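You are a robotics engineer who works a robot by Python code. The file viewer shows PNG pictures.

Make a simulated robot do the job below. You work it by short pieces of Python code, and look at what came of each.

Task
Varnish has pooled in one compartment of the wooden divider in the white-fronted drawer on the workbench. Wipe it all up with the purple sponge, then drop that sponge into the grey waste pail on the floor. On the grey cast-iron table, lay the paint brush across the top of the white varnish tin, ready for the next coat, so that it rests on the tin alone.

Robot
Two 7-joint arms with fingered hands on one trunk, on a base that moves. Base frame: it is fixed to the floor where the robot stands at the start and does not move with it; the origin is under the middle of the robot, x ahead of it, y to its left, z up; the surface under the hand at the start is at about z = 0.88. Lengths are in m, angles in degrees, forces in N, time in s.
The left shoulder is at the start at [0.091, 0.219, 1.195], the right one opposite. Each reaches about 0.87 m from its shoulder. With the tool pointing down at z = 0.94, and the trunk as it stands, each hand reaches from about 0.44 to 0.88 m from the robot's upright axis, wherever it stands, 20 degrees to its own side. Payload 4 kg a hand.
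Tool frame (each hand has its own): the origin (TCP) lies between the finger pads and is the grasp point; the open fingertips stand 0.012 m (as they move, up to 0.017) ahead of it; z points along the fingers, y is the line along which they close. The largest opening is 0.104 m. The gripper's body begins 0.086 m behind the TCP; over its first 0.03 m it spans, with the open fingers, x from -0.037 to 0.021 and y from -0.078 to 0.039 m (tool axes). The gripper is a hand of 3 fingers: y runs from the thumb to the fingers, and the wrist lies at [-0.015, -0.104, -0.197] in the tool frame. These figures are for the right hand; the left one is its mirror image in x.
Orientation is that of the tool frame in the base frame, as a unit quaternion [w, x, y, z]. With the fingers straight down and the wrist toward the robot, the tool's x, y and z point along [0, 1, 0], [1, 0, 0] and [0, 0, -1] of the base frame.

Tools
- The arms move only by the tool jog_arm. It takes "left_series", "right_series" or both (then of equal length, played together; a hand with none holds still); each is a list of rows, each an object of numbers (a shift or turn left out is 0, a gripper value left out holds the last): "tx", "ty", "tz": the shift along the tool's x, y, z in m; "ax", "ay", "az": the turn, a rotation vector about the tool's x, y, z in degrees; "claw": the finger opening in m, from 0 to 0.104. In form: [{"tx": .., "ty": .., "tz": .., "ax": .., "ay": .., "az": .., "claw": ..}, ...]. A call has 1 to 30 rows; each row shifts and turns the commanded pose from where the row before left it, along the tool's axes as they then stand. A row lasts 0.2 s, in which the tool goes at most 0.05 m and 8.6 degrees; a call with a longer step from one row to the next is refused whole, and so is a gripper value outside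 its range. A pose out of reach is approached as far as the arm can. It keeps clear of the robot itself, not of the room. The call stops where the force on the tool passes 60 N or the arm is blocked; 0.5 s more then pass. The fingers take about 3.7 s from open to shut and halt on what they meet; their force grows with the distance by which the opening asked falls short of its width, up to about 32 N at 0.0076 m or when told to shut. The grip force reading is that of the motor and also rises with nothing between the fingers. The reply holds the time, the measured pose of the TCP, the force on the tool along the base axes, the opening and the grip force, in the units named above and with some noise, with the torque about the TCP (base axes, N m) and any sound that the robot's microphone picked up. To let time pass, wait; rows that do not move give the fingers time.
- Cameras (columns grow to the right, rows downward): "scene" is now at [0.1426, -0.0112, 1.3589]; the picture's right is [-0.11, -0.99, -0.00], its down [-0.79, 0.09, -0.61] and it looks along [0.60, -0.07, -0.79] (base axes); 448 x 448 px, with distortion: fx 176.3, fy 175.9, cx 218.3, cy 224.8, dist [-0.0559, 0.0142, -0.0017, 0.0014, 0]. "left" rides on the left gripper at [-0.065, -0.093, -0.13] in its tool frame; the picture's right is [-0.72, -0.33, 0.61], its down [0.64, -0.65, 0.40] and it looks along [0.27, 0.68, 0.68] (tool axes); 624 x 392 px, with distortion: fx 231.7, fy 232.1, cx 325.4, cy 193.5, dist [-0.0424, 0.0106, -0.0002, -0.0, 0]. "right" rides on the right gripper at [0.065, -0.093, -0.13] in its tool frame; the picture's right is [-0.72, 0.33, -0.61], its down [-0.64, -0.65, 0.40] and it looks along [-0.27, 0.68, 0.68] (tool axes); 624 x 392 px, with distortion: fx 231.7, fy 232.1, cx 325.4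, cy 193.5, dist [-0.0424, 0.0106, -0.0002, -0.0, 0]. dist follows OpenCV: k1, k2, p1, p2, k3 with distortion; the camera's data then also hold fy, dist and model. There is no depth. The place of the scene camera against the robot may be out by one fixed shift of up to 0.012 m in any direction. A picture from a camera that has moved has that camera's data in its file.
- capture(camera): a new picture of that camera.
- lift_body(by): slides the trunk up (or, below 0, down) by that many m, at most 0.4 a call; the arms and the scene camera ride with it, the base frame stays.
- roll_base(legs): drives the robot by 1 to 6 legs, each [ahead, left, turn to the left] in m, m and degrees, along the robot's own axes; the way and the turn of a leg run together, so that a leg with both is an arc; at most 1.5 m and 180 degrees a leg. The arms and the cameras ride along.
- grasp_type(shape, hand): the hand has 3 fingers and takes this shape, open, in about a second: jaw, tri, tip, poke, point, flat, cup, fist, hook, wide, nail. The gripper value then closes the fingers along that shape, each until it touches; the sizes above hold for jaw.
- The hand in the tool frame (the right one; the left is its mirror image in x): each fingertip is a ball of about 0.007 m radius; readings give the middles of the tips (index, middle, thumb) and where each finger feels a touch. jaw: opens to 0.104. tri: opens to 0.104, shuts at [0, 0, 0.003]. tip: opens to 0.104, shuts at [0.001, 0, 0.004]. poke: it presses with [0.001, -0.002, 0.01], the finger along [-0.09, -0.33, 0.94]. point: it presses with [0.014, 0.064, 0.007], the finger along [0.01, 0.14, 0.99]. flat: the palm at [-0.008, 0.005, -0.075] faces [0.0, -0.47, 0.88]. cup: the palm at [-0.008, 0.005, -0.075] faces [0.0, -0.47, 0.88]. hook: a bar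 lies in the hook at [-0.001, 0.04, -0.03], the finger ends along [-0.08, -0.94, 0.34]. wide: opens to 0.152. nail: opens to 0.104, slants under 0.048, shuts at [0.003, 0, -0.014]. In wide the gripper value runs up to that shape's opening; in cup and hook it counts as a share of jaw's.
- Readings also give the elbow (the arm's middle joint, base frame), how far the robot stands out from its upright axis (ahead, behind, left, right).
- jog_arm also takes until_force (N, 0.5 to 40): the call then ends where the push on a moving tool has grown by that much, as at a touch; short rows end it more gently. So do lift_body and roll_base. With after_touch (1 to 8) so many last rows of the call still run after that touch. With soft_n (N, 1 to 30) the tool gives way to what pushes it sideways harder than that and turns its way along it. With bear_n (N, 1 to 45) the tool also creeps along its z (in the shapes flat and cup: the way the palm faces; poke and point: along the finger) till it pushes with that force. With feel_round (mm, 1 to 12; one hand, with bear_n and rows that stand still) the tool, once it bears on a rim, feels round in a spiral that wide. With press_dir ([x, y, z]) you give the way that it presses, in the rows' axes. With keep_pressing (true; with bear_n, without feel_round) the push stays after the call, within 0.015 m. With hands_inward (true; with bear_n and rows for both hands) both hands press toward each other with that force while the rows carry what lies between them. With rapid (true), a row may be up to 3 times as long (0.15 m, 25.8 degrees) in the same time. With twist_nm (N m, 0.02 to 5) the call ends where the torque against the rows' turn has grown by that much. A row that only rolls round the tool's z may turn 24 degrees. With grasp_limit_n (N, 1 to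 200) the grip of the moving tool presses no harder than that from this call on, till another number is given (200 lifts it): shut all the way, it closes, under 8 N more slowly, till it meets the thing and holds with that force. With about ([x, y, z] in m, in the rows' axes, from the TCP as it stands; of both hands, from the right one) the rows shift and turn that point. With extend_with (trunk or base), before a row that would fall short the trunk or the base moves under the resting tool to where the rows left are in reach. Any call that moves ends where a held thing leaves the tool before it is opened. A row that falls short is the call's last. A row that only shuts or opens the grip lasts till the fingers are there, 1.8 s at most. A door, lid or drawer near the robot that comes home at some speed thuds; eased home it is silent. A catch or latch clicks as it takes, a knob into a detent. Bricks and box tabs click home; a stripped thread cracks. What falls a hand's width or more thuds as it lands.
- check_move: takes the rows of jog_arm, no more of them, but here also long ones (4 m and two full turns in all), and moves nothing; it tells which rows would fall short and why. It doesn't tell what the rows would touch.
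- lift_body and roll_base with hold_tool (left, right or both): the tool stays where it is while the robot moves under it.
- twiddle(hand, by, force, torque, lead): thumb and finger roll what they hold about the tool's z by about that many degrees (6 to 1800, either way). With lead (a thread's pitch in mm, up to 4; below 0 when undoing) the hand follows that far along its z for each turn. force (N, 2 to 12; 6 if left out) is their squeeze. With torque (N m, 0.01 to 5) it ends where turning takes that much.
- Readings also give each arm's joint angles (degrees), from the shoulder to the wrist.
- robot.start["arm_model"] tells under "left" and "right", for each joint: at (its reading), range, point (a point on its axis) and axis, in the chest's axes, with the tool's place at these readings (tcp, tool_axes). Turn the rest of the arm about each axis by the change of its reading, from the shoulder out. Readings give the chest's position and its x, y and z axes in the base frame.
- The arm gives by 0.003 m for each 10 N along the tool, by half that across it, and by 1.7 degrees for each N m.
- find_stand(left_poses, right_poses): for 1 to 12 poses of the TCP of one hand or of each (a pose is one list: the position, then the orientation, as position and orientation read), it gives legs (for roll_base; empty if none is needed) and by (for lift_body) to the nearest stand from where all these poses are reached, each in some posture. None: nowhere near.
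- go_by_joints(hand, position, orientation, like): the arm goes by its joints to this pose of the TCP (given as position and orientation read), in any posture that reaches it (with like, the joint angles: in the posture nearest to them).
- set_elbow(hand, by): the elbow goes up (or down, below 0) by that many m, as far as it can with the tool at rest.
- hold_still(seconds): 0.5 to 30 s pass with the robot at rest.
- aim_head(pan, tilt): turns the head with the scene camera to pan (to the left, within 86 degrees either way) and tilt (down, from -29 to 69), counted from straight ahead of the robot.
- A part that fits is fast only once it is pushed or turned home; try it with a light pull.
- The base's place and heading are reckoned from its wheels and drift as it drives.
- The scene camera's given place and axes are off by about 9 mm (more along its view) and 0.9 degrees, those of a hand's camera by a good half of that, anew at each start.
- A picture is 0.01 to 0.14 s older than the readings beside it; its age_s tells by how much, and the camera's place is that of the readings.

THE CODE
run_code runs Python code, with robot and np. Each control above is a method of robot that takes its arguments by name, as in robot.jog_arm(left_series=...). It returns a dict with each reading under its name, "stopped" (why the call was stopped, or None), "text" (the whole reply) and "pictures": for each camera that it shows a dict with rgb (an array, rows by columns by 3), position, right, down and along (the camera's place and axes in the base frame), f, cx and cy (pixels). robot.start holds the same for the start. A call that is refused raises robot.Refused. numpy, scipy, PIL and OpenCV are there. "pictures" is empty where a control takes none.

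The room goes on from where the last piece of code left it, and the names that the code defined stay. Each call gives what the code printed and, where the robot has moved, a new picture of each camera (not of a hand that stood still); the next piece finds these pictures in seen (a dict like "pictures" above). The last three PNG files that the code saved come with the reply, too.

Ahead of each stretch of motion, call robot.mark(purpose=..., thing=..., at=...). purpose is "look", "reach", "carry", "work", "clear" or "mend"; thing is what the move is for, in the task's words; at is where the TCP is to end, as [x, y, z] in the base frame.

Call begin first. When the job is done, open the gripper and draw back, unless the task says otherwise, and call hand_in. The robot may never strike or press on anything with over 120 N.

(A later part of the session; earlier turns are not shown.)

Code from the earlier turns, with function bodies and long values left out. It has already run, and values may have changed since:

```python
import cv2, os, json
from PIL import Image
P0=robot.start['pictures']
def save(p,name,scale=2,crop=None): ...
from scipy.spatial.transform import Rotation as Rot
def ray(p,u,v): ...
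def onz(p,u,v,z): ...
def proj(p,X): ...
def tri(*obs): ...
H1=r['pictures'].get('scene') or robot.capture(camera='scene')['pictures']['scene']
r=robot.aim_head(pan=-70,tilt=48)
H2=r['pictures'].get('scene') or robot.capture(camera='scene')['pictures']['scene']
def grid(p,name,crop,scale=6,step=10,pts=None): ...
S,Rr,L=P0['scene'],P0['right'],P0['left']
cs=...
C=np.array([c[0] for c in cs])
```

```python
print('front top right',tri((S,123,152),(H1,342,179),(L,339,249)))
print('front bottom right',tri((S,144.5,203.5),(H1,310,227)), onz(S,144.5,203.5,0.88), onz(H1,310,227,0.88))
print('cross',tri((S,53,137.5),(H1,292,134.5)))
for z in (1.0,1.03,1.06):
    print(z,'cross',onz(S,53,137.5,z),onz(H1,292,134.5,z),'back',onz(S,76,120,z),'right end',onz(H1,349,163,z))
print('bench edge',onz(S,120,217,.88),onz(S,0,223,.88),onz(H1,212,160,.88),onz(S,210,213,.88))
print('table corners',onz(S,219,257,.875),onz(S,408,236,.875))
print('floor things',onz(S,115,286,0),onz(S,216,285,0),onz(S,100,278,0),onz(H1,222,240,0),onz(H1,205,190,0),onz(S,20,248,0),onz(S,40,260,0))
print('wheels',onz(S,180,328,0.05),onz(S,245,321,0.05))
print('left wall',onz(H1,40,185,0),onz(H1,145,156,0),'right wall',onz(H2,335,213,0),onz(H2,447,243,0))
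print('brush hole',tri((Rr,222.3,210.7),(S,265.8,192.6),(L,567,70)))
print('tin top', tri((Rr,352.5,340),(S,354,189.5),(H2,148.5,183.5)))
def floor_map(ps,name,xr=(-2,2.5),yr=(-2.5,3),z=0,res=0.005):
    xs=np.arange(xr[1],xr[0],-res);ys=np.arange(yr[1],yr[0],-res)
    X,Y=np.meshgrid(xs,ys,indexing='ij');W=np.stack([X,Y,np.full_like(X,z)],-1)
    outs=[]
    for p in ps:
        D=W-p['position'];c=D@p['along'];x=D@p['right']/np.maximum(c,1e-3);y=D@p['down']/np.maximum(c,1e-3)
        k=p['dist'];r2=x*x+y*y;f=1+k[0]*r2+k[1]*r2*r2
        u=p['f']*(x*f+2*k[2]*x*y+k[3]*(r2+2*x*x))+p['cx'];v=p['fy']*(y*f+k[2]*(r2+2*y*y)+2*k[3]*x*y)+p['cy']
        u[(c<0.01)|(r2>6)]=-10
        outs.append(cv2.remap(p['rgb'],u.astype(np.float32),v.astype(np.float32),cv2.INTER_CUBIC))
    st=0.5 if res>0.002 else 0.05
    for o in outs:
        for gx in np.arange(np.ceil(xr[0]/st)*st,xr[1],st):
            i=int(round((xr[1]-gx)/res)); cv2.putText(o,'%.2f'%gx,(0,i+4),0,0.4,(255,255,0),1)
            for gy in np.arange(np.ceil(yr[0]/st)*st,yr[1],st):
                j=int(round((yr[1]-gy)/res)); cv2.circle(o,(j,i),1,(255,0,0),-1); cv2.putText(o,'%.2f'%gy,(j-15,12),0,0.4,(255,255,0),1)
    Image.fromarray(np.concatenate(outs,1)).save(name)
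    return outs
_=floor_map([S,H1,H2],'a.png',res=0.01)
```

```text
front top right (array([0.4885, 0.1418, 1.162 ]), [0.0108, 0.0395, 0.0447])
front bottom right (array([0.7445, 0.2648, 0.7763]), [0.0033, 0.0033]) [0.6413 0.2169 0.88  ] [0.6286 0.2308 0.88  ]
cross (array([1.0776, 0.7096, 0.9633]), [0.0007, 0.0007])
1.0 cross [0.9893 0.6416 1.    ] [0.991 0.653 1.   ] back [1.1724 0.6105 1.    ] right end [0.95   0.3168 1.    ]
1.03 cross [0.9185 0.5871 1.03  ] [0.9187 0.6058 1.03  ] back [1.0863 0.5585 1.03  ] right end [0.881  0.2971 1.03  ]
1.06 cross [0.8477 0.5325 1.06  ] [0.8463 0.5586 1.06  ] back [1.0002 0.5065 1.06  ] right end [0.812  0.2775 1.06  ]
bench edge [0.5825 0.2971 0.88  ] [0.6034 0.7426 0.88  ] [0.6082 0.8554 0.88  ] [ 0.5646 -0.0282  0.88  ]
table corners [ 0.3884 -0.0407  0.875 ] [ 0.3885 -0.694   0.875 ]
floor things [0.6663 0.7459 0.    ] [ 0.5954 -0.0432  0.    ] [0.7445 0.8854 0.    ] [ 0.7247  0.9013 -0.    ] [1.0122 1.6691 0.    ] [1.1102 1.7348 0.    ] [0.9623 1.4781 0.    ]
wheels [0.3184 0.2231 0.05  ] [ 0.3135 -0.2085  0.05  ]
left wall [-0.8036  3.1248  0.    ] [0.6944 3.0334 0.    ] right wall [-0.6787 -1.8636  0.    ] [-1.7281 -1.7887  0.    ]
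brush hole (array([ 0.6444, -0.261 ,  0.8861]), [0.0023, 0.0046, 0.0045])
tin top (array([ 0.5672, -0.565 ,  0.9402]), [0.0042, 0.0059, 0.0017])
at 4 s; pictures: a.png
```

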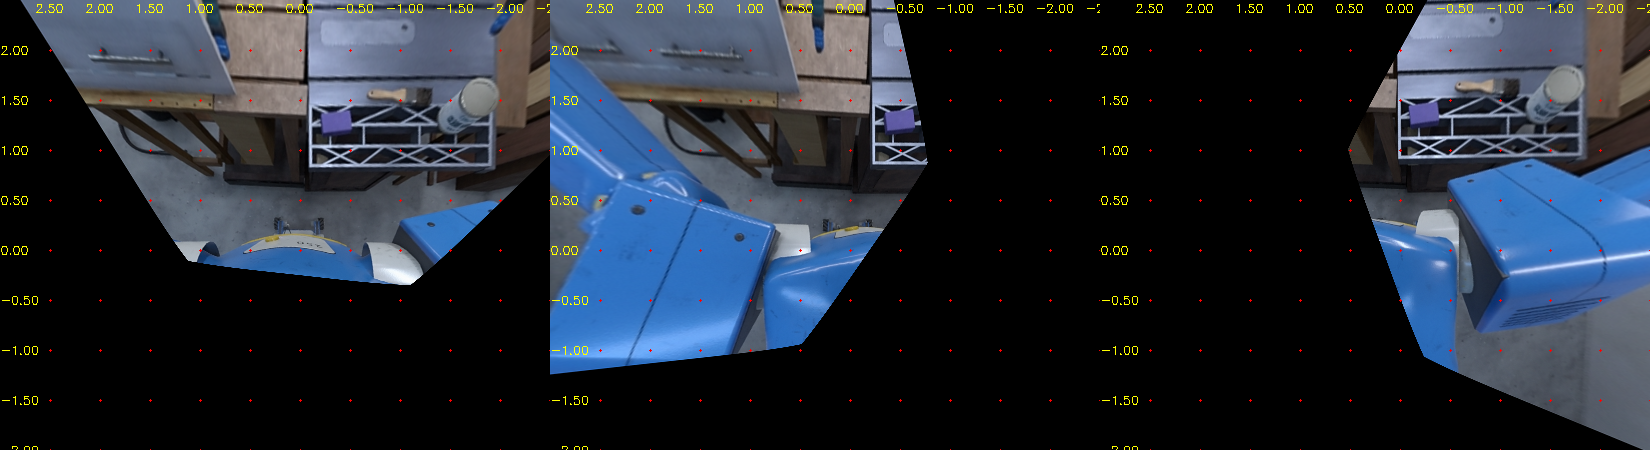

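```python
from scipy.spatial.transform import Slerp
last=r
def q2R(q): return Rot.from_quat([q[1],q[2],q[3],q[0]])
def R2q(R): q=R.as_quat(); return [float(q[3]),float(q[0]),float(q[1]),float(q[2])]
R0=Rot.from_matrix(np.array([[0,1,0],[1,0,0],[0,0,-1]]).T)
def down(yaw): return Rot.from_euler('z',yaw,degrees=True)*R0
def pose(h,r=None):
    r=r or last
    return np.array(r[h+'_position']),q2R(r[h+'_orientation'])
def path(h,wps,step=0.035,astep=7,claw=None,start=None,n=None,round_=0.03,ease=True):
    p0,Rs=start or pose(h)
    Ps=[np.array(p0,float)];Rl=[Rs]
    for w in wps:
        Ps.append(np.array(w[0],float));Rl.append(w[1] if w[1] is not None else Rl[-1])
    c=[max(np.linalg.norm(Ps[i+1]-Ps[i])/step,np.degrees((Rl[i].inv()*Rl[i+1]).magnitude())/astep,1e-3) for i in range(len(wps))]
    T=np.r_[0,np.cumsum(c)];Ps=np.array(Ps);sl=Slerp(T,Rot.concatenate(Rl))
    N=n or int(np.ceil(T[-1]+(1.4 if ease else 0)))
    w=np.ones(N)
    if ease and N>=4: w[0]=w[-1]=0.45;w[1]=w[-2]=0.85
    ts=np.clip(np.cumsum(w)/w.sum()*T[-1],0,T[-1])
    def P(t):
        hw=min(round_/step,t,T[-1]-t);tt=np.linspace(t-hw,t+hw,11)
        return np.array([np.interp(tt,T,Ps[:,k]).mean() for k in range(3)])
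    rows=[];pp=Ps[0];Rp=Rs
    for t in ts:
        p=P(t);Rn=sl(t);d=Rp.inv().apply(p-pp);a=(Rp.inv()*Rn).as_rotvec(degrees=True)
        row=dict(zip(['tx','ty','tz','ax','ay','az'],map(float,np.r_[d,a])))
        if claw is not None: row['claw']=claw
        rows.append(row);pp=p;Rp=Rn
    return rows
def show(r,hs=('left',)):
    print('t',r['t'],'stopped:',r['stopped'])
    for ln in r['text'].split('\n'):
        if any(ln.startswith(h) for h in hs) or not ln.startswith(('left','right','t:','chest axes','head','stands')): print('  ',ln)
def jog(h,rows,**k):
    global last
    last=robot.jog_arm(**{h+'_series':rows},**k);show(last,(h,));return last
def cap(c):
    return robot.capture(camera=c)['pictures'][c]
d=(C[1]+C[2]-C[0]-C[3]);yaw_s=np.degrees(np.arctan2(d[0],-d[1]));print(yaw_s)
rows=path('left',[((0.538,-0.136,0.96),down(yaw_s))])
print(len(rows),robot.check_move(left_series=rows+[{'tz':0.08}])['text'])
```

```text
7.614767626394788
11 every row is in reach
left fingertips at the last pose, as now bent (base frame): [[0.595, -0.134, 0.879], [0.594, -0.117, 0.878], [0.478, -0.144, 0.88]]
at 4 s; pictures: scene
```

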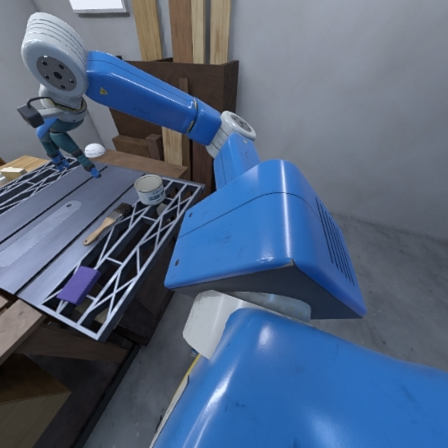

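```python
robot.mark(purpose='reach',thing='purple sponge',at=[0.538,-0.136,0.89])
last=robot.aim_head(pan=10,tilt=52)
rows=path('left',[((0.538,-0.136,0.95),down(yaw_s))],claw=0.092)
r=jog('left',rows)
P1=r['pictures'];print(P1.keys())
```

```text
t 9.4 stopped: None
   left_position: [0.5344, -0.1384, 0.9519]
   left_orientation: [0.002, 0.658, 0.753, -0.002]
   left_wrist_force: [-0.6, -0.6, 0.0]
   left_wrist_torque: [0.0, 0.03, 0.01]
   left_opening: 0.0912
   left_gripper_force: 0.0
   left_shape: jaw
   left_fingertips: [[-0.0063, 0.0525, 0.0035], [0.0102, 0.0531, 0.0043], [0.0001, -0.0534, 0.004]]
   left_joint angles: [85.9, 15.4, -75.4, 91.7, 48.9, -93.7, 99.8]
   left_elbow: [0.4099, 0.1874, 1.1682]
   left joints allow a turn about the tool's z of: [170.0, -70.0]
   trunk travel left (down, up): [-0.591, 0.349]
   robot x, y, heading: [0.0013, 0.0019, -0.1]
   chest position: [0.0034, -0.0018, 1.1747]
dict_keys([])
at 9 s; pictures: scene, left
```

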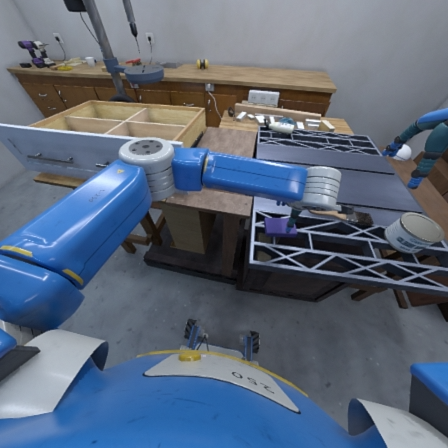

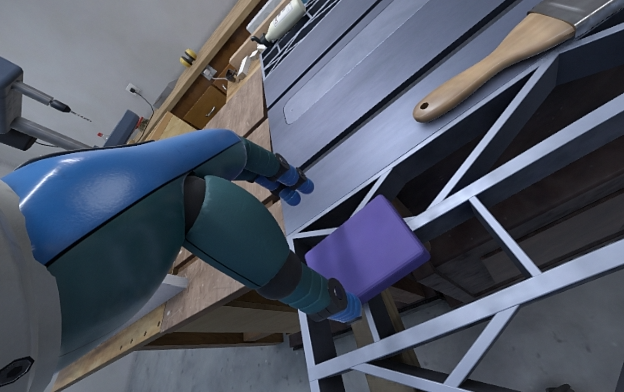

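```python
L1=seen['left'];S1=seen['scene'];R1=cap('right')
grid(L1,'a.png',(275,165,455,335),6)
grid(R1,'b.png',(0,90,200,270),5)
grid(S1,'c.png',(0,80,230,200),6)
```

```text
at 9 s; pictures: a.png, b.png, c.png
```

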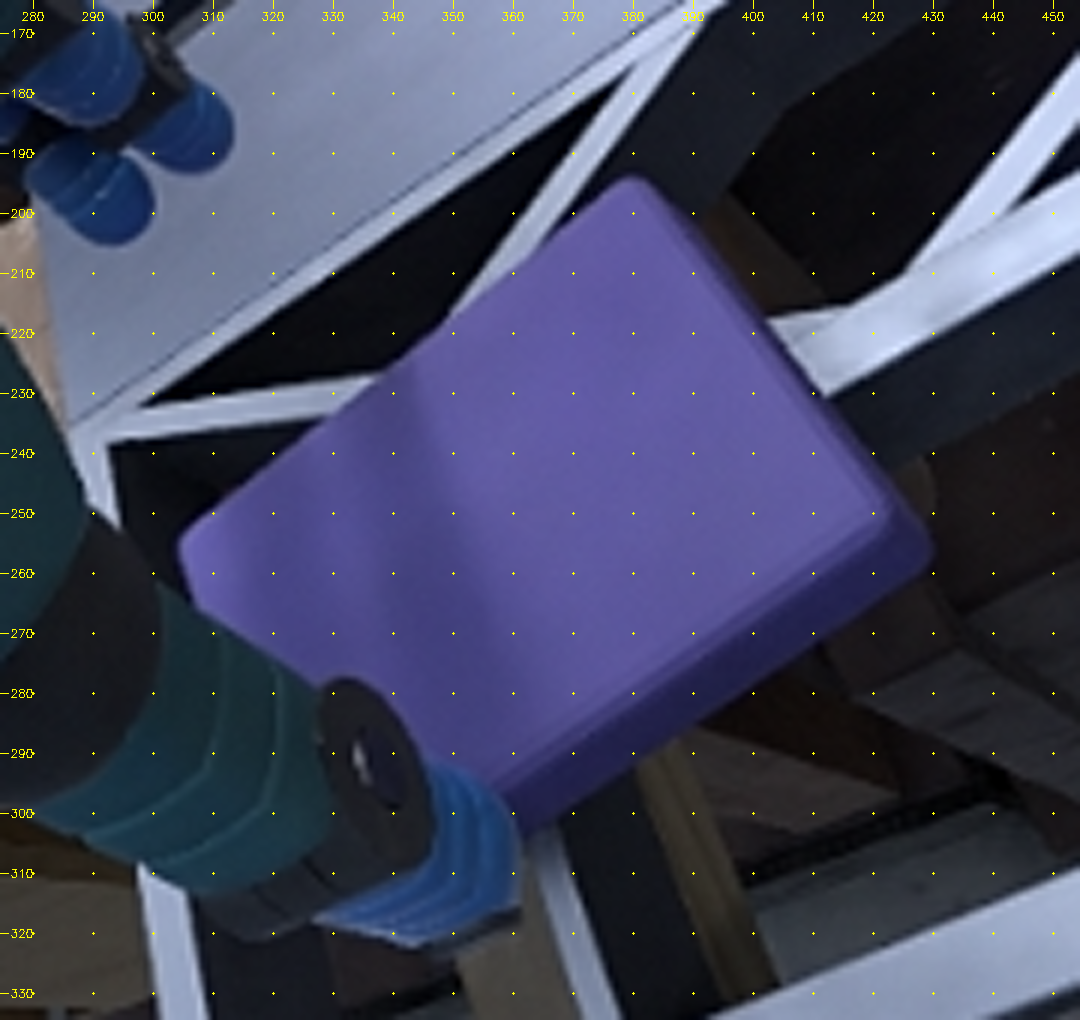

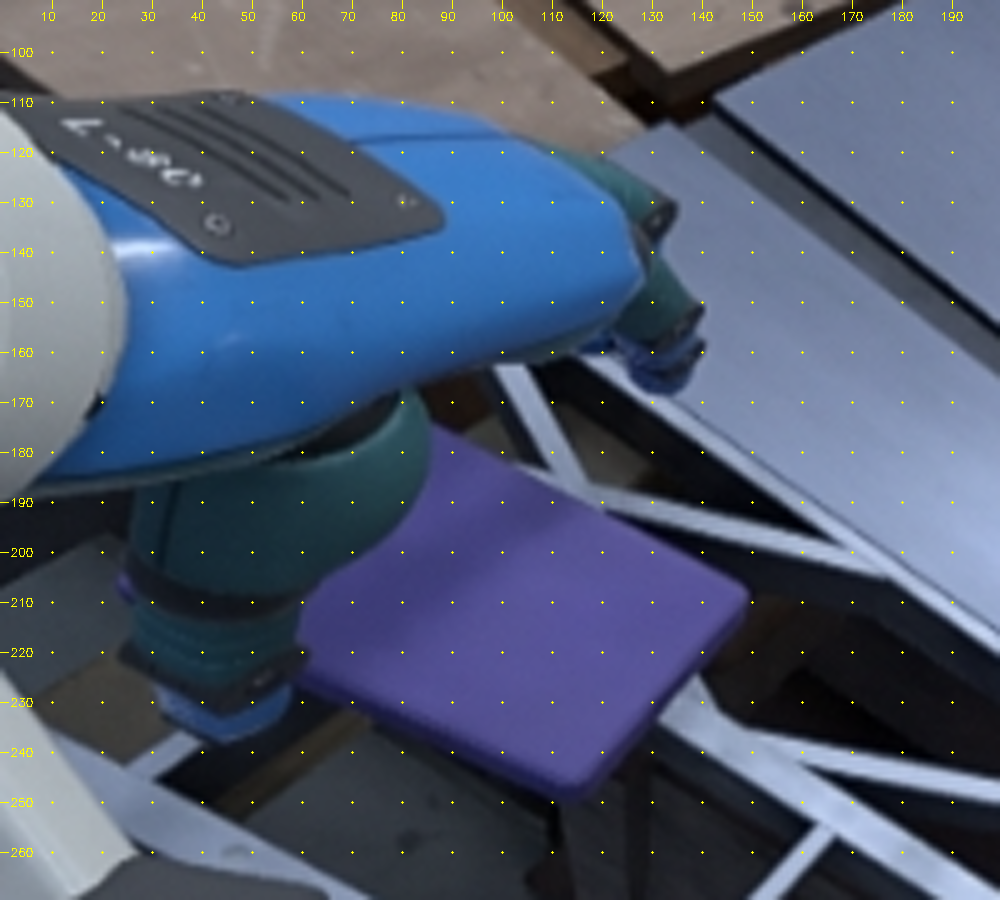

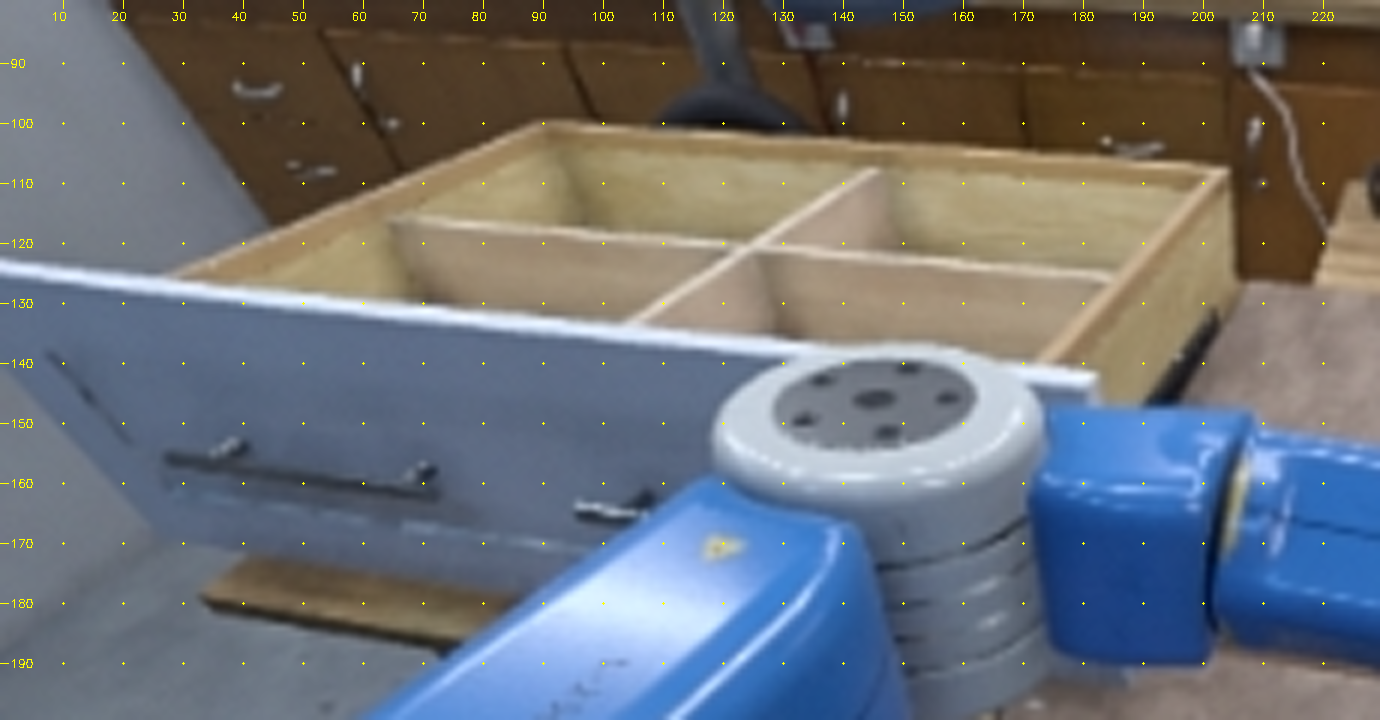

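```python
print('LL',tri((L1,303,254.5),(L,506.5,174)),tri((L1,380.5,192),(L,561,120.5)),tri((L1,424,250),(L,623,140)))
print('table LL',tri((L1,297.5,232),(L,466,174)), tri((L1,379,177.5),(L,538.5,120.5)))
grid(L,'b.png',(420,90,624,310),5)
p,Rm=pose('left')
tips=p+Rm.apply(np.array(last['left_fingertips']))
print(proj(L1,tips),proj(R1,tips),proj(S1,tips))
o=floor_map([L,L1,Rr],'a.png',xr=(0.35,0.85),yr=(-0.5,0.05),z=0.875,res=0.001)
o=floor_map([S,H2,S1],'c.png',xr=(0.35,0.85),yr=(-0.5,0.05),z=0.875,res=0.001)
```

```text
LL (array([ 0.5622, -0.0803,  0.9085]), [0.0004, 0.0004]) (array([ 0.5773, -0.1796,  0.9066]), [0.0011, 0.0011]) (array([ 0.5126, -0.1881,  0.9055]), [0.0007, 0.0007])
table LL (array([ 0.6178, -0.0524,  0.8755]), [0.0008, 0.0008]) (array([ 0.6111, -0.1804,  0.8824]), [0.0005, 0.0005])
[[314.8664 189.0223]
 [302.3674 200.7088]
 [361.2192 311.8645]] [[132.1847 164.3724]
 [119.3728 156.8155]
 [ 46.1681 230.2417]] [[286.9757 202.3757]
 [281.8781 202.2917]
 [291.9399 228.083 ]]
at 9 s; pictures: b.png, a.png, c.png
```

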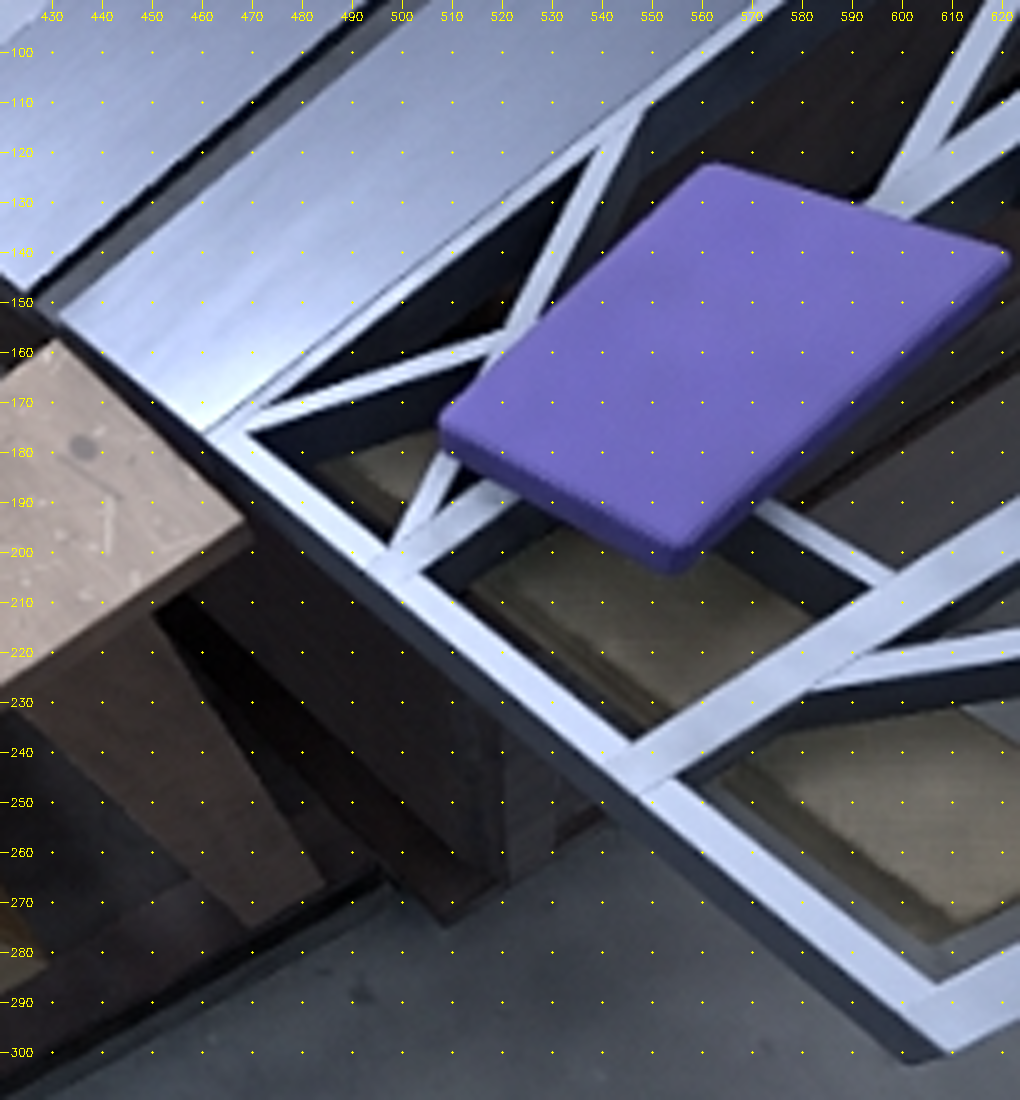

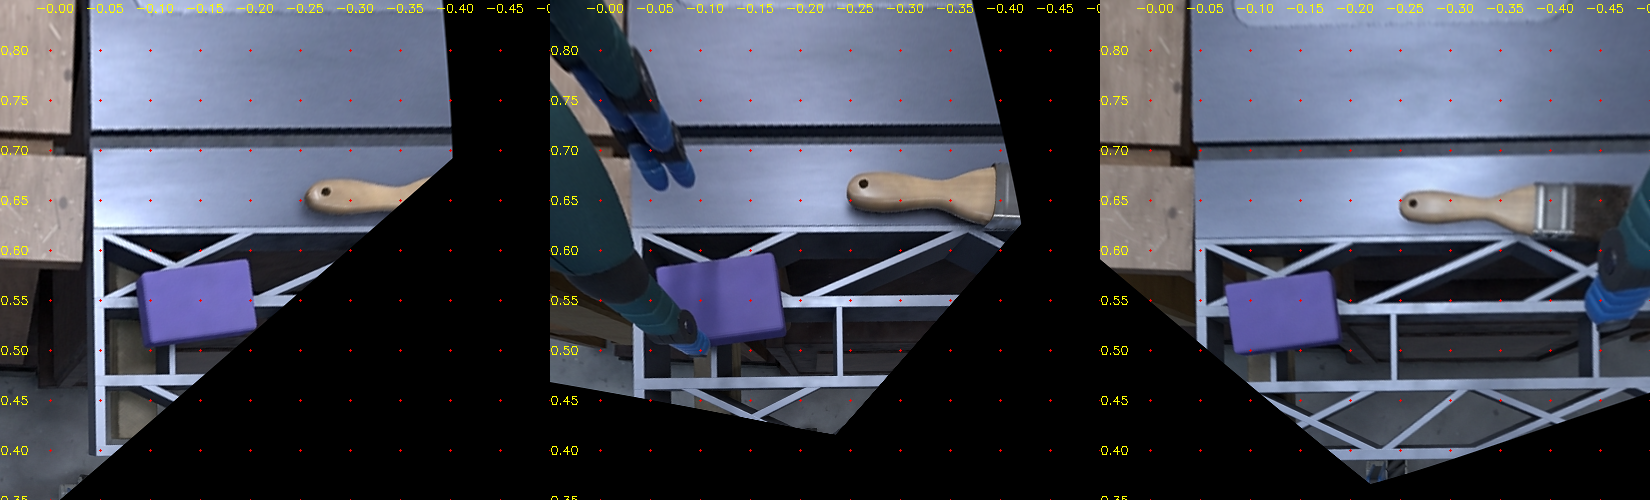

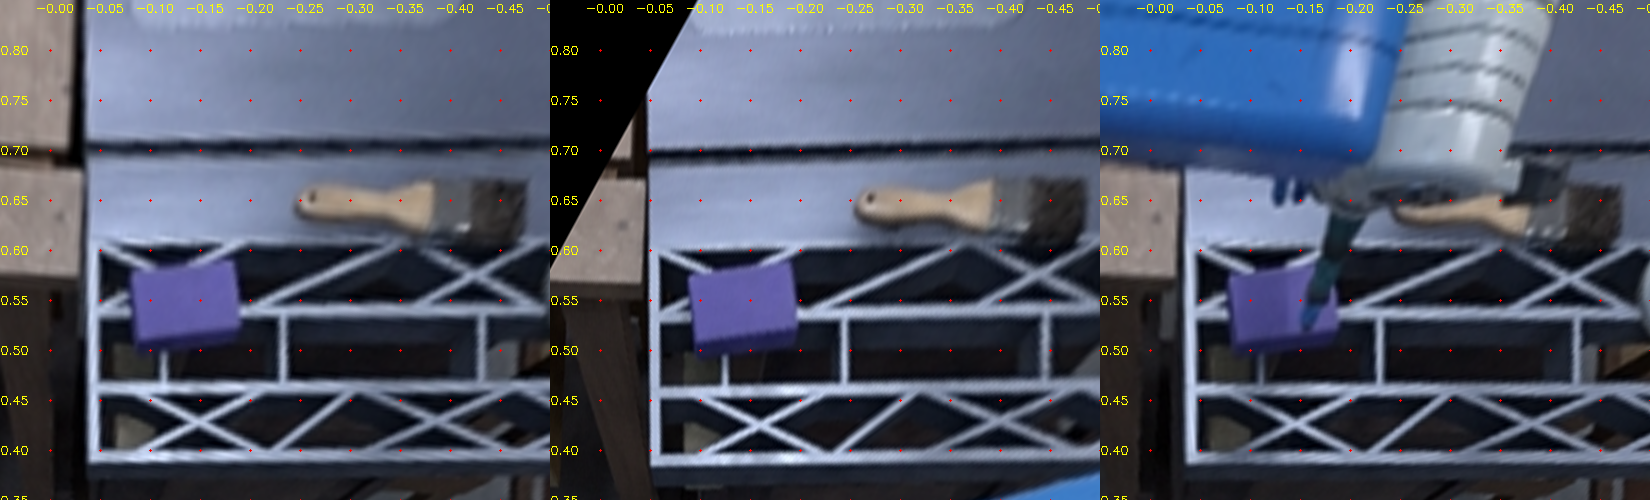

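```python
from scipy.optimize import least_squares
xr=(0.35,1.05);yr=(-0.75,0.1);res=0.001
views=[('left',L),('left',L1),('right',Rr),('scene',S),('scene',H2),('scene',S1),('scene',H1)]
def rect(p,xr,yr,z,res):
    xs=xr[1]-res*np.arange(int(round((xr[1]-xr[0])/res)));ys=yr[1]-res*np.arange(int(round((yr[1]-yr[0])/res)))
    X,Y=np.meshgrid(xs,ys,indexing='ij');D=np.stack([X,Y,np.full_like(X,z)],-1)-p['position']
    c=D@p['along'];x=D@p['right']/np.maximum(c,1e-3);y=D@p['down']/np.maximum(c,1e-3)
    k=p['dist'];r2=x*x+y*y;f=1+k[0]*r2+k[1]*r2*r2
    u=p['f']*(x*f+2*k[2]*x*y+k[3]*(r2+2*x*x))+p['cx'];v=p['fy']*(y*f+k[2]*(r2+2*y*y)+2*k[3]*x*y)+p['cy']
    u[(c<0.01)|(r2>6)]=-10
    return cv2.remap(p['rgb'],u.astype(np.float32),v.astype(np.float32),cv2.INTER_CUBIC)
G=[]
for n_,p in views:
    im=rect(p,xr,yr,0.875,res); g=im[...,1].astype(np.float32)
    g=np.clip((g-70)/60,0,1); G.append((cv2.GaussianBlur(g,(0,0),2),im))
feats=[(0.605,-0.05),(0.54,-0.05),(0.463,-0.05),(0.395,-0.05),(0.463,-0.112),(0.463,-0.232),(0.537,-0.232),(0.608,-0.19),(0.608,-0.36),(0.425,-0.148),(0.463,-0.31),(0.427,-0.395),(0.465,-0.432),(0.395,-0.215),(0.537,-0.365),(0.575,-0.422)]
obs=[]
for fi,(fx,fy) in enumerate(feats):
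    i=int(round((xr[1]-fx)/res));j=int(round((yr[1]-fy)/res));T=G[3][0][i-22:i+23,j-22:j+23]
    line=[]
    for vi,(n_,p) in enumerate(views):
        W=G[vi][0][i-42:i+43,j-42:j+43];m=cv2.matchTemplate(W,T,cv2.TM_CCOEFF_NORMED);_,mx,_,loc=cv2.minMaxLoc(m)
        di,dj=loc[1]-20,loc[0]-20
        patch=G[vi][1][i+di-22:i+di+23,j+dj-22:j+dj+23]
        if mx>0.82 and (patch.sum(2)==0).mean()<0.02 and max(abs(di),abs(dj))<20:
            uv=proj(p,[fx-di*res,fy-dj*res,0.875])[0];obs.append((fi,vi,uv));line.append((vi,di,dj,round(mx,2)))
    print(fi,line)
grid(Rr,'a.png',(300,150,400,220),10,pts=pose('right',robot.start)[0]+pose('right',robot.start)[1].apply(robot.start['right_fingertips']))
grid(L,'b.png',(250,150,350,220),10,pts=pose('left',robot.start)[0]+pose('left',robot.start)[1].apply(robot.start['left_fingertips']))
grid(S,'c.png',(120,110,360,200),6,pts=np.r_[pose('left',robot.start)[0]+pose('left',robot.start)[1].apply(robot.start['left_fingertips']),pose('right',robot.start)[0]+pose('right',robot.start)[1].apply(robot.start['right_fingertips'])])
```

```text
0 [(0, -11, 5, 0.97), (1, -13, -7, 0.84), (2, -1, 9, 0.84), (3, 0, 0, 1.0), (4, 6, 12, 0.98), (5, 2, -3, 0.99), (6, 14, -9, 0.98)]
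1 [(0, -9, 6, 0.98), (2, 0, 8, 0.96), (3, 0, 0, 1.0), (4, 6, 12, 0.98), (5, 2, -3, 1.0), (6, 13, -9, 0.99)]
2 [(0, -8, 7, 0.98), (3, 0, 0, 1.0), (4, 5, 12, 0.99), (5, 2, -3, 1.0), (6, 11, -9, 0.99)]
3 [(3, 0, 0, 1.0), (4, 4, 12, 0.98), (5, 1, -3, 0.96), (6, 10, -9, 0.98)]
4 [(1, -4, 0, 0.95), (3, 0, 0, 1.0), (4, 4, 11, 0.99), (5, 2, -3, 0.89), (6, 12, -10, 0.98)]
5 [(1, -6, 7, 0.97), (2, -2, 11, 0.99), (3, 0, 0, 1.0), (4, 2, 11, 1.0), (5, 2, -3, 0.99)]
6 [(1, -10, 6, 0.97), (2, -2, 10, 0.98), (3, 0, 0, 1.0), (4, 3, 11, 0.99), (5, 3, -4, 0.99)]
7 [(0, -12, 10, 0.98), (1, -12, 3, 0.98), (2, -2, 9, 0.98), (3, 0, 0, 1.0), (4, 4, 11, 1.0)]
8 [(1, -12, 11, 0.91), (3, 0, 0, 1.0), (4, -1, 13, 0.9), (5, 3, -4, 0.97)]
9 [(3, 0, 0, 1.0), (4, 3, 11, 1.0), (5, 2, -3, 0.99), (6, 11, -11, 0.99)]
10 [(2, -3, 13, 0.99), (3, 0, 0, 1.0), (4, 1, 12, 1.0), (5, 3, -4, 1.0)]
11 [(3, 0, 0, 1.0), (4, 0, 14, 0.99), (5, 3, -5, 0.99)]
12 [(2, -3, 14, 0.98), (3, 0, 0, 1.0), (4, -1, 13, 0.98), (5, 3, -5, 0.99)]
13 [(2, -1, 11, 0.98), (3, 0, 0, 1.0), (4, 2, 12, 1.0), (5, 2, -4, 1.0)]
14 [(2, -3, 10, 0.99), (3, 0, 0, 1.0), (4, 0, 12, 1.0), (5, 3, -4, 1.0)]
15 [(3, 0, 0, 1.0), (4, -1, 13, 0.99), (5, 4, -5, 0.98)]
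at 9 s; pictures: a.png, b.png, c.png
```

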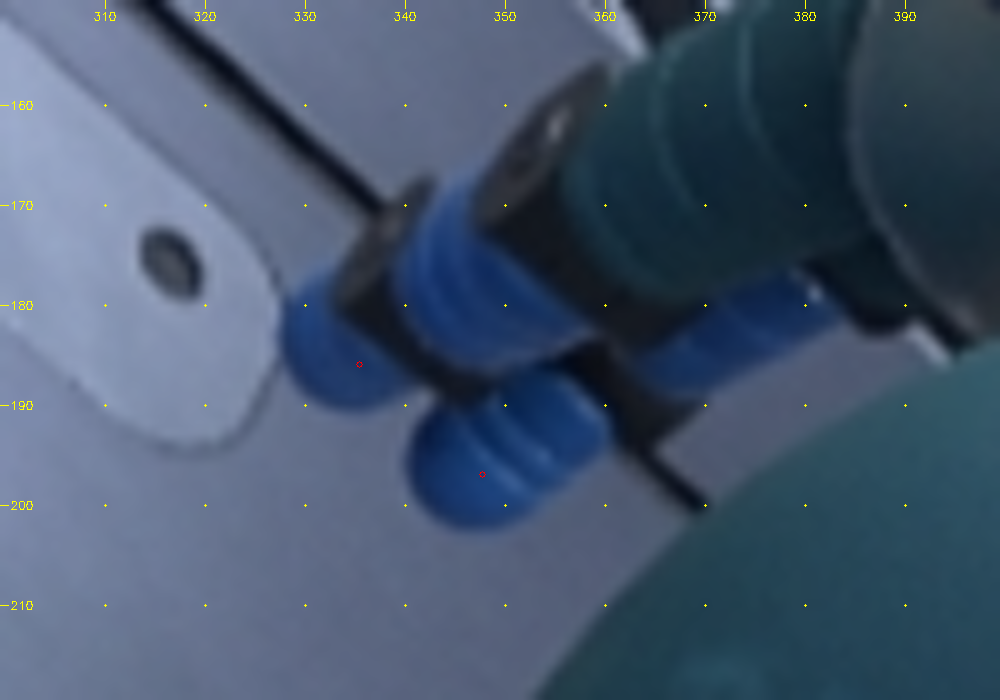

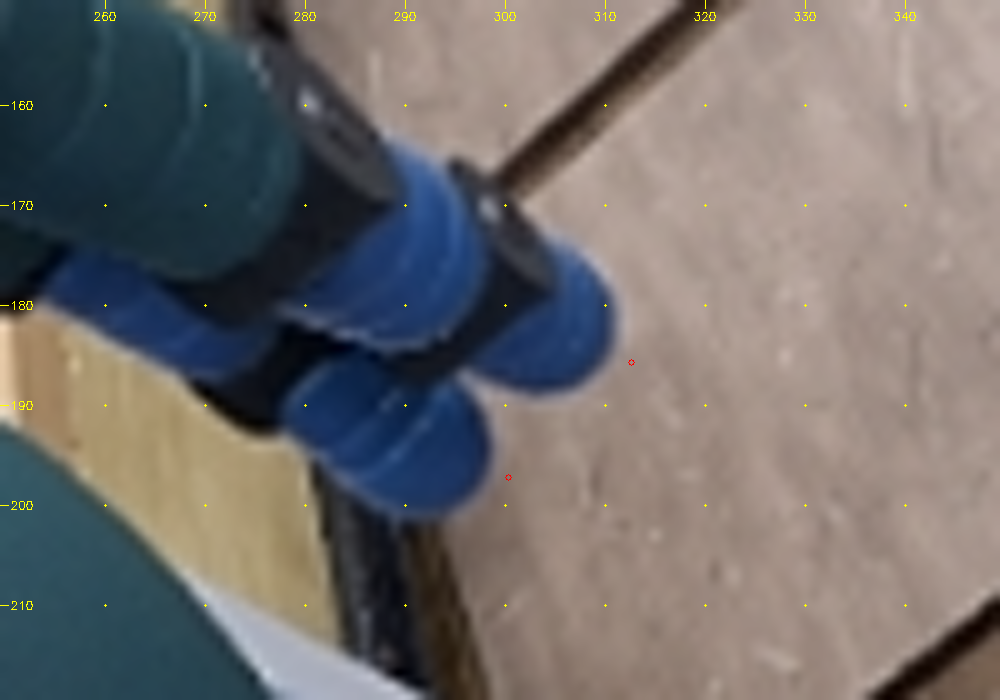

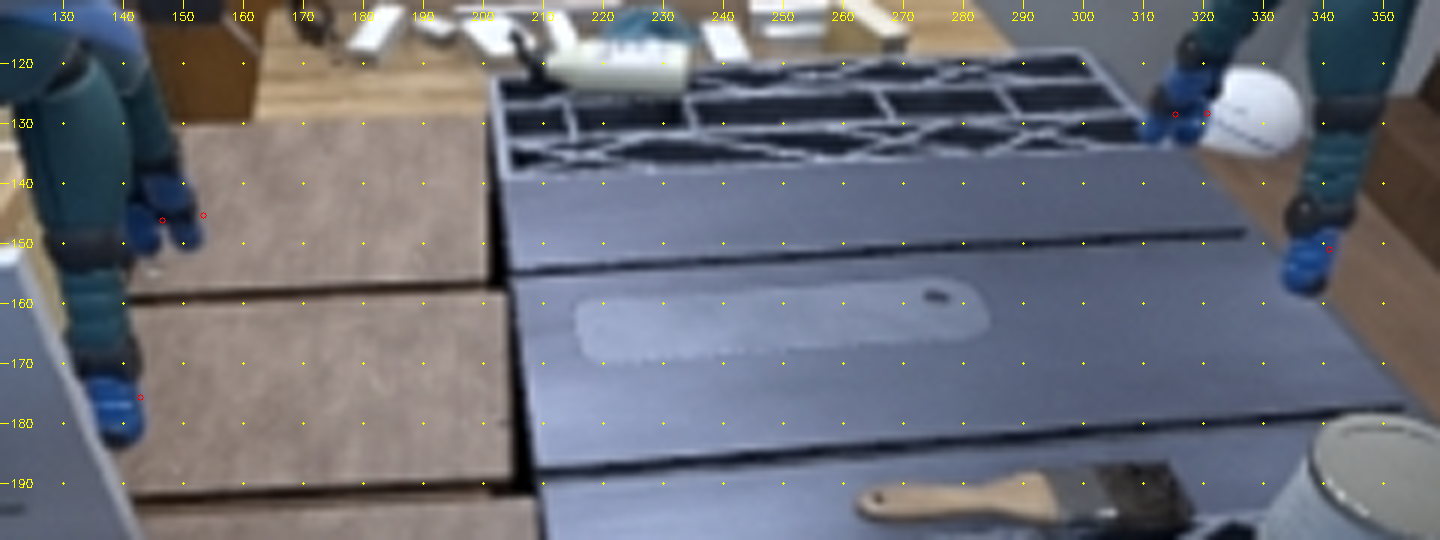

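```python
def tipsW(h,r):
    p,Rm=pose(h,r);return p+Rm.apply(np.array(r[h+'_fingertips']))
tl0,tr0,tl1=tipsW('left',robot.start),tipsW('right',robot.start),tipsW('left',last)
known=[('right',Rr,tr0[0],(334.8,183.3)),('right',Rr,tr0[1],(347.3,195.3)),
('left',L,tl0[0],(303.8,181.5)),('left',L,tl0[1],(291.3,194)),
('left',L1,tl1[0],(306,185.8)),('left',L1,tl1[1],(293,198)),
('scene',S,tl0[0],(150.3,148.5)),('scene',S,tl0[1],(143.3,149.3)),('scene',S,tl0[2],(139.3,179.7)),
('scene',S,tr0[0],(311.8,130.8)),('scene',S,tr0[1],(317.6,130.6)),('scene',S,tr0[2],(337,155.5)),
('scene',H1,tl0[2],(351,218.5)),('right',R1,tl1[0],(131.5,163.5))]
free=[[('left',L1,303,254.5),('left',L,506.5,174),('right',Rr,73.5,167),('scene',S,223.5,209.5)],
[('left',L1,380.5,192),('left',L,561,120.5),('right',Rr,150,208),('scene',S,250,205)],
[('left',L1,424,250),('left',L,623,140),('right',Rr,114.5,248),('scene',S,256.5,219)],
[('left',L,555,200),('right',Rr,21,206),('scene',S,228,224.5)],
[('right',Rr,316.6,175.8),('scene',S,275.5,158.8),('left',L,500,2)]]
free=free[:4]+[free[4][:2]]
idx={'left':0,'right':6,'scene':12}
def corr(n_,p,x=None):
    x=CAL if x is None else x
    k=idx[n_];A=np.stack([p['right'],p['down'],p['along']],1)
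    q=dict(p);q['position']=p['position']+A@x[k:k+3]
    if n_=='scene': q['position']=q['position']+Rot.from_euler('z',p.get('heading',0),degrees=True).apply(x[18:21])
    A2=A@Rot.from_rotvec(x[k+3:k+6]).as_matrix();q['right'],q['down'],q['along']=A2.T
    return q
nf=len(feats)
def resid(x):
    out=[];cv=[corr(n_,p,x) for n_,p in views];z=x[21];F=x[22:22+2*nf].reshape(-1,2);Fp=x[22+2*nf:].reshape(-1,3)
    for fi,vi,uv in obs: out+=list((proj(cv[vi],[*F[fi],z])[0]-uv)/(0.7 if vi!=1 else 1.0))
    for n_,p,X,uv in known: out+=list((proj(corr(n_,p,x),X)[0]-uv)/0.7)
    for X,o in zip(Fp,free):
        for n_,p,u,v in o: out+=list((proj(corr(n_,p,x),X)[0]-[u,v])/1.0)
    sg=np.r_[[.004]*3,[.007]*3,[.004]*3,[.007]*3,[.007]*3,[.012]*3,[.005]*3]
    return np.r_[out,x[:21]/sg]
x0=np.r_[np.zeros(21),0.875,np.array(feats).ravel(),C.ravel(),0.85,-0.4,0.875]
sol=least_squares(resid,x0,x_scale=0.01,loss='soft_l1');CAL=sol.x[:21]
print(CAL.reshape(-1,3),'table z',sol.x[21],np.sqrt(np.mean(sol.fun**2)))
Cs=sol.x[22+2*nf:].reshape(-1,3);print(Cs,Cs[:4].mean(0))
sd=np.sqrt(np.diag(np.linalg.inv(sol.jac.T@sol.jac)));print(sd[21],sd[-6:])
ZT=sol.x[21]
B=Cs[:4].copy();B[:,2]=ZT
grid(corr('left',L1),'a.png',(275,165,455,335),6,pts=np.r_[Cs[:4],B,tl1])
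```

```text
[[ 0.0065  0.003   0.0002]
 [ 0.0004  0.0082  0.0004]
 [ 0.0011  0.0019 -0.0002]
 [ 0.0006 -0.0028  0.0062]
 [ 0.0034 -0.0039 -0.0077]
 [-0.0159  0.0004 -0.003 ]
 [ 0.0084 -0.0066  0.0034]] table z 0.879180825577387 0.40357902191881184
[[ 0.5573 -0.0859  0.9029]
 [ 0.5707 -0.1846  0.9024]
 [ 0.5067 -0.1929  0.9018]
 [ 0.4937 -0.0945  0.9002]
 [ 0.8728 -0.38    0.8842]] [ 0.5321 -0.1395  0.9018]
0.001324661346601875 [0.0012 0.0011 0.0023 0.0166 0.0059 0.014 ]
at 9 s; pictures: a.png
```

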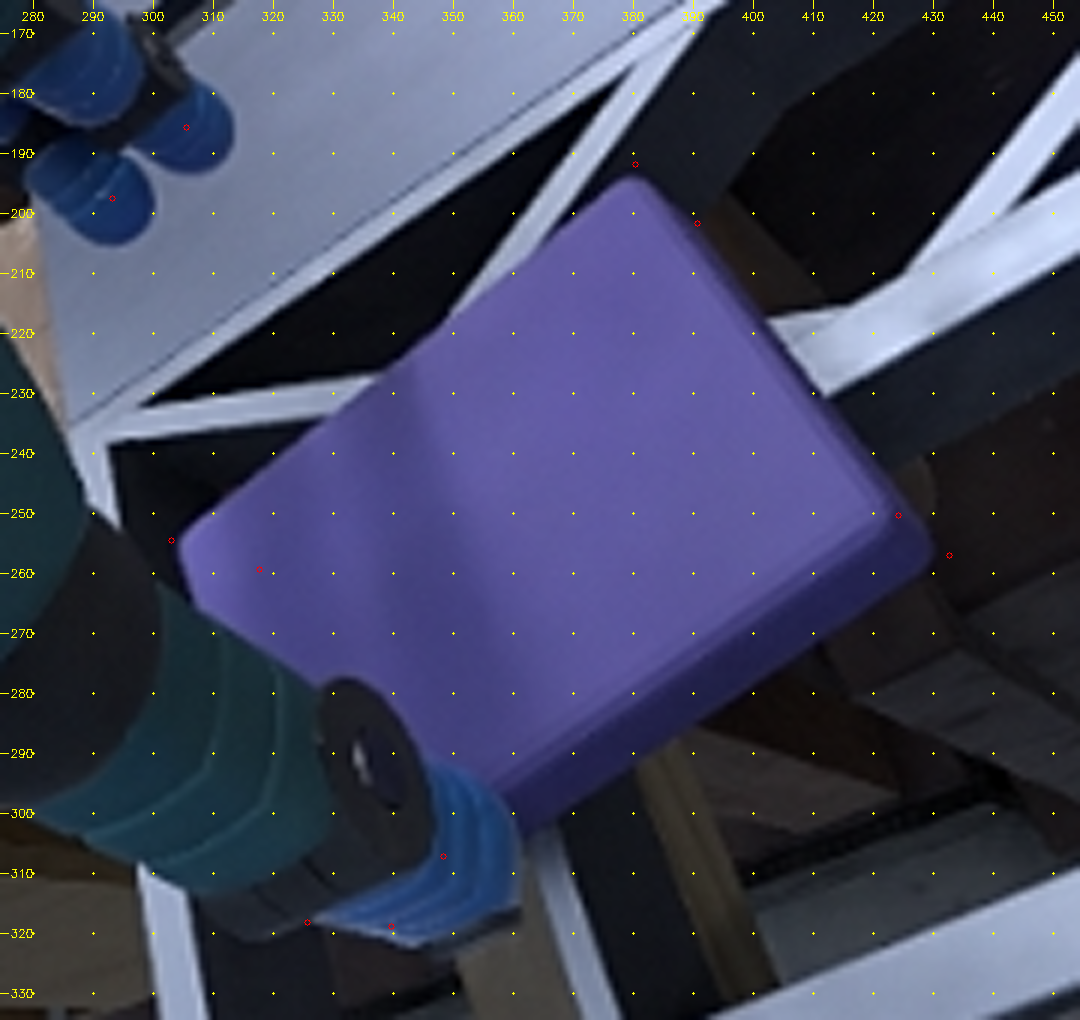

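```python
robot.mark(purpose='reach',thing='purple sponge',at=[0.532,-0.140,0.897])
rows=path('left',[((0.532,-0.1405,0.897),down(7.6))],step=0.02)
r=jog('left',rows+[{'claw':0.0},{},{}],grasp_limit_n=24)
```

```text
t 15.7 stopped: None
   left_position: [0.5336, -0.1398, 0.9018]
   left_orientation: [-0.002, 0.659, 0.752, 0.0]
   left_wrist_force: [-0.6, -1.7, 6.5]
   left_mean force: [-0.22, -0.91, 3.33]
   left_wrist_torque: [0.03, 0.14, -0.03]
   left_opening: 0.0019
   left_gripper_force: 23.6
   left_shape: jaw
   left_fingertips: [[-0.005, -0.0071, -0.0003], [0.0109, -0.0038, 0.0018], [-0.0015, -0.0252, 0.0022]]
   left_joint angles: [82.3, 13.4, -80.0, 89.1, 45.3, -89.9, 101.5]
   left_elbow: [0.4057, 0.182, 1.1427]
   left joints allow a turn about the tool's z of: [160.0, -70.0]
   trunk travel left (down, up): [-0.591, 0.349]
   robot x, y, heading: [0.0013, 0.0019, -0.1]
   chest position: [0.0017, -0.0027, 1.1757]
at 16 s; pictures: scene, left
```

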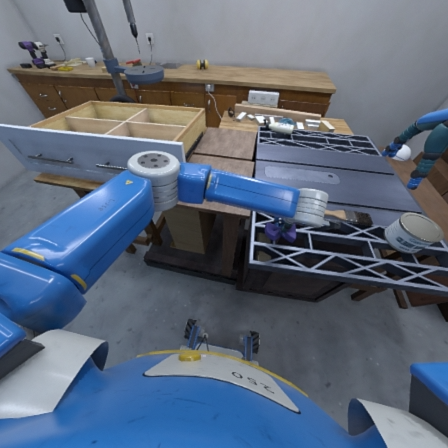

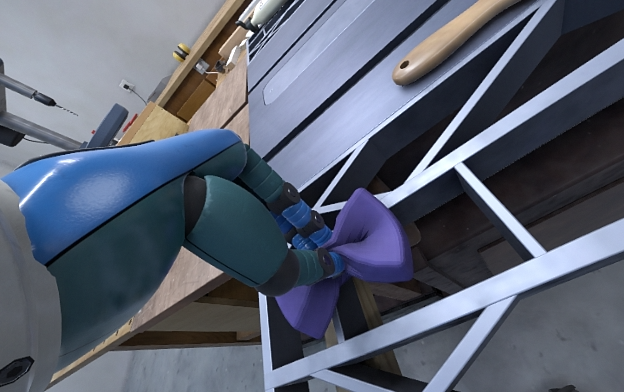

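```python
L2=seen['left']
robot.mark(purpose='mend',thing='purple sponge',at=[0.532,-0.140,0.899])
r=jog('left',[{'claw':0.046},{},{}])
L3=cap('left');grid(L3,'a.png',(255,165,455,355),5)
```

```text
t 18.5 stopped: None
   left_position: [0.5346, -0.1384, 0.9018]
   left_orientation: [-0.002, 0.658, 0.753, 0.001]
   left_wrist_force: [0.8, 0.6, 1.0]
   left_mean force: [-0.6, -0.11, 2.1]
   left_wrist_torque: [-0.04, -0.04, 0.01]
   left_opening: 0.0333
   left_gripper_force: 1.6
   left_shape: jaw
   left_fingertips: [[-0.0059, 0.0269, 0.0044], [0.0115, 0.0288, 0.0039], [-0.0006, -0.0223, 0.0041]]
   left_joint angles: [82.4, 13.3, -80.0, 89.0, 45.2, -90.1, 101.5]
   left_elbow: [0.4079, 0.1832, 1.1431]
   left joints allow a turn about the tool's z of: [160.0, -70.0]
   trunk travel left (down, up): [-0.591, 0.349]
   robot x, y, heading: [0.0013, 0.0019, -0.1]
   chest position: [0.0032, -0.0032, 1.1742]
at 18 s; pictures: scene, left, a.png
```

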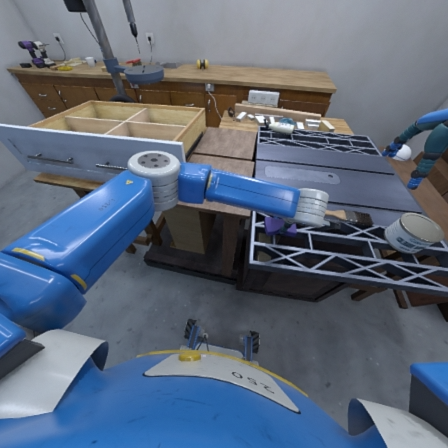

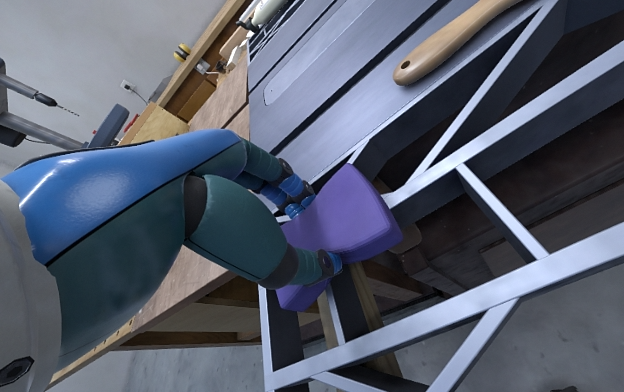

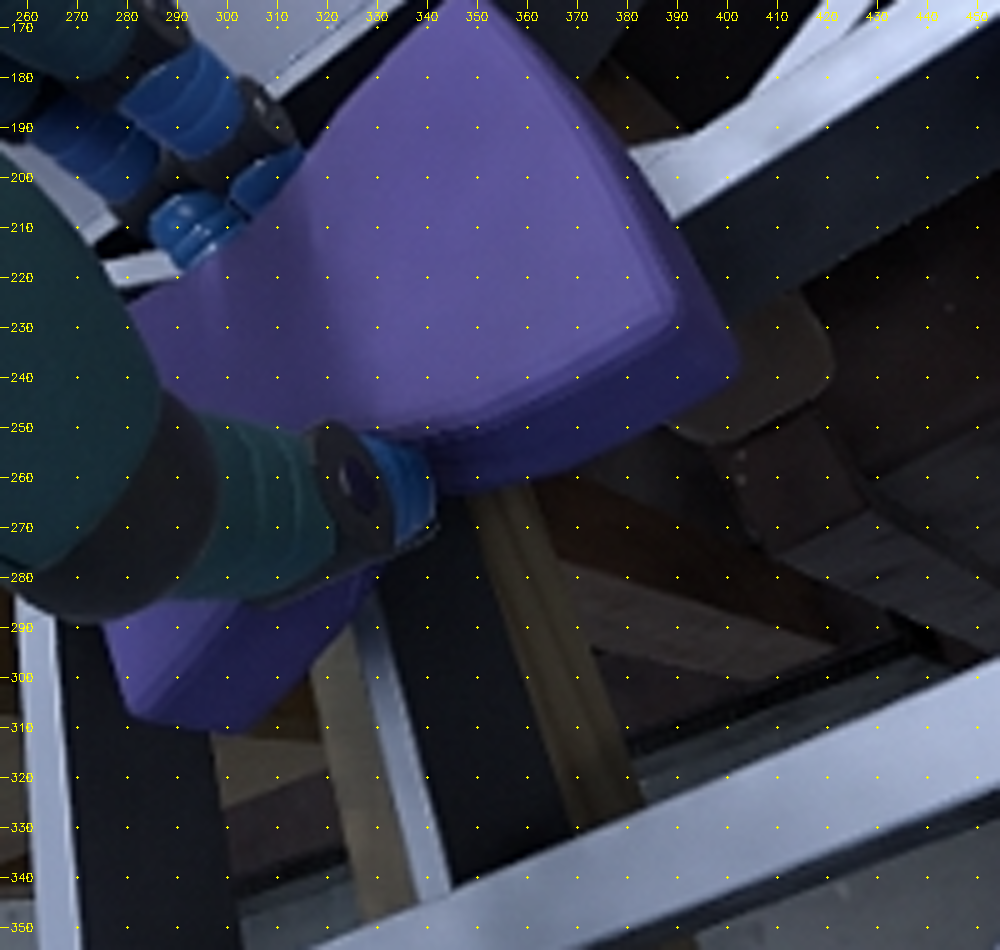

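```python
r=robot.capture(camera='left');print(r['text']);print(r.keys())
R3=cap('right');grid(R3,'a.png',(0,130,180,270),6)
```

```text
taken
dict_keys(['stopped', 'text', 'taken', 'pictures'])
at 18 s; pictures: a.png
```

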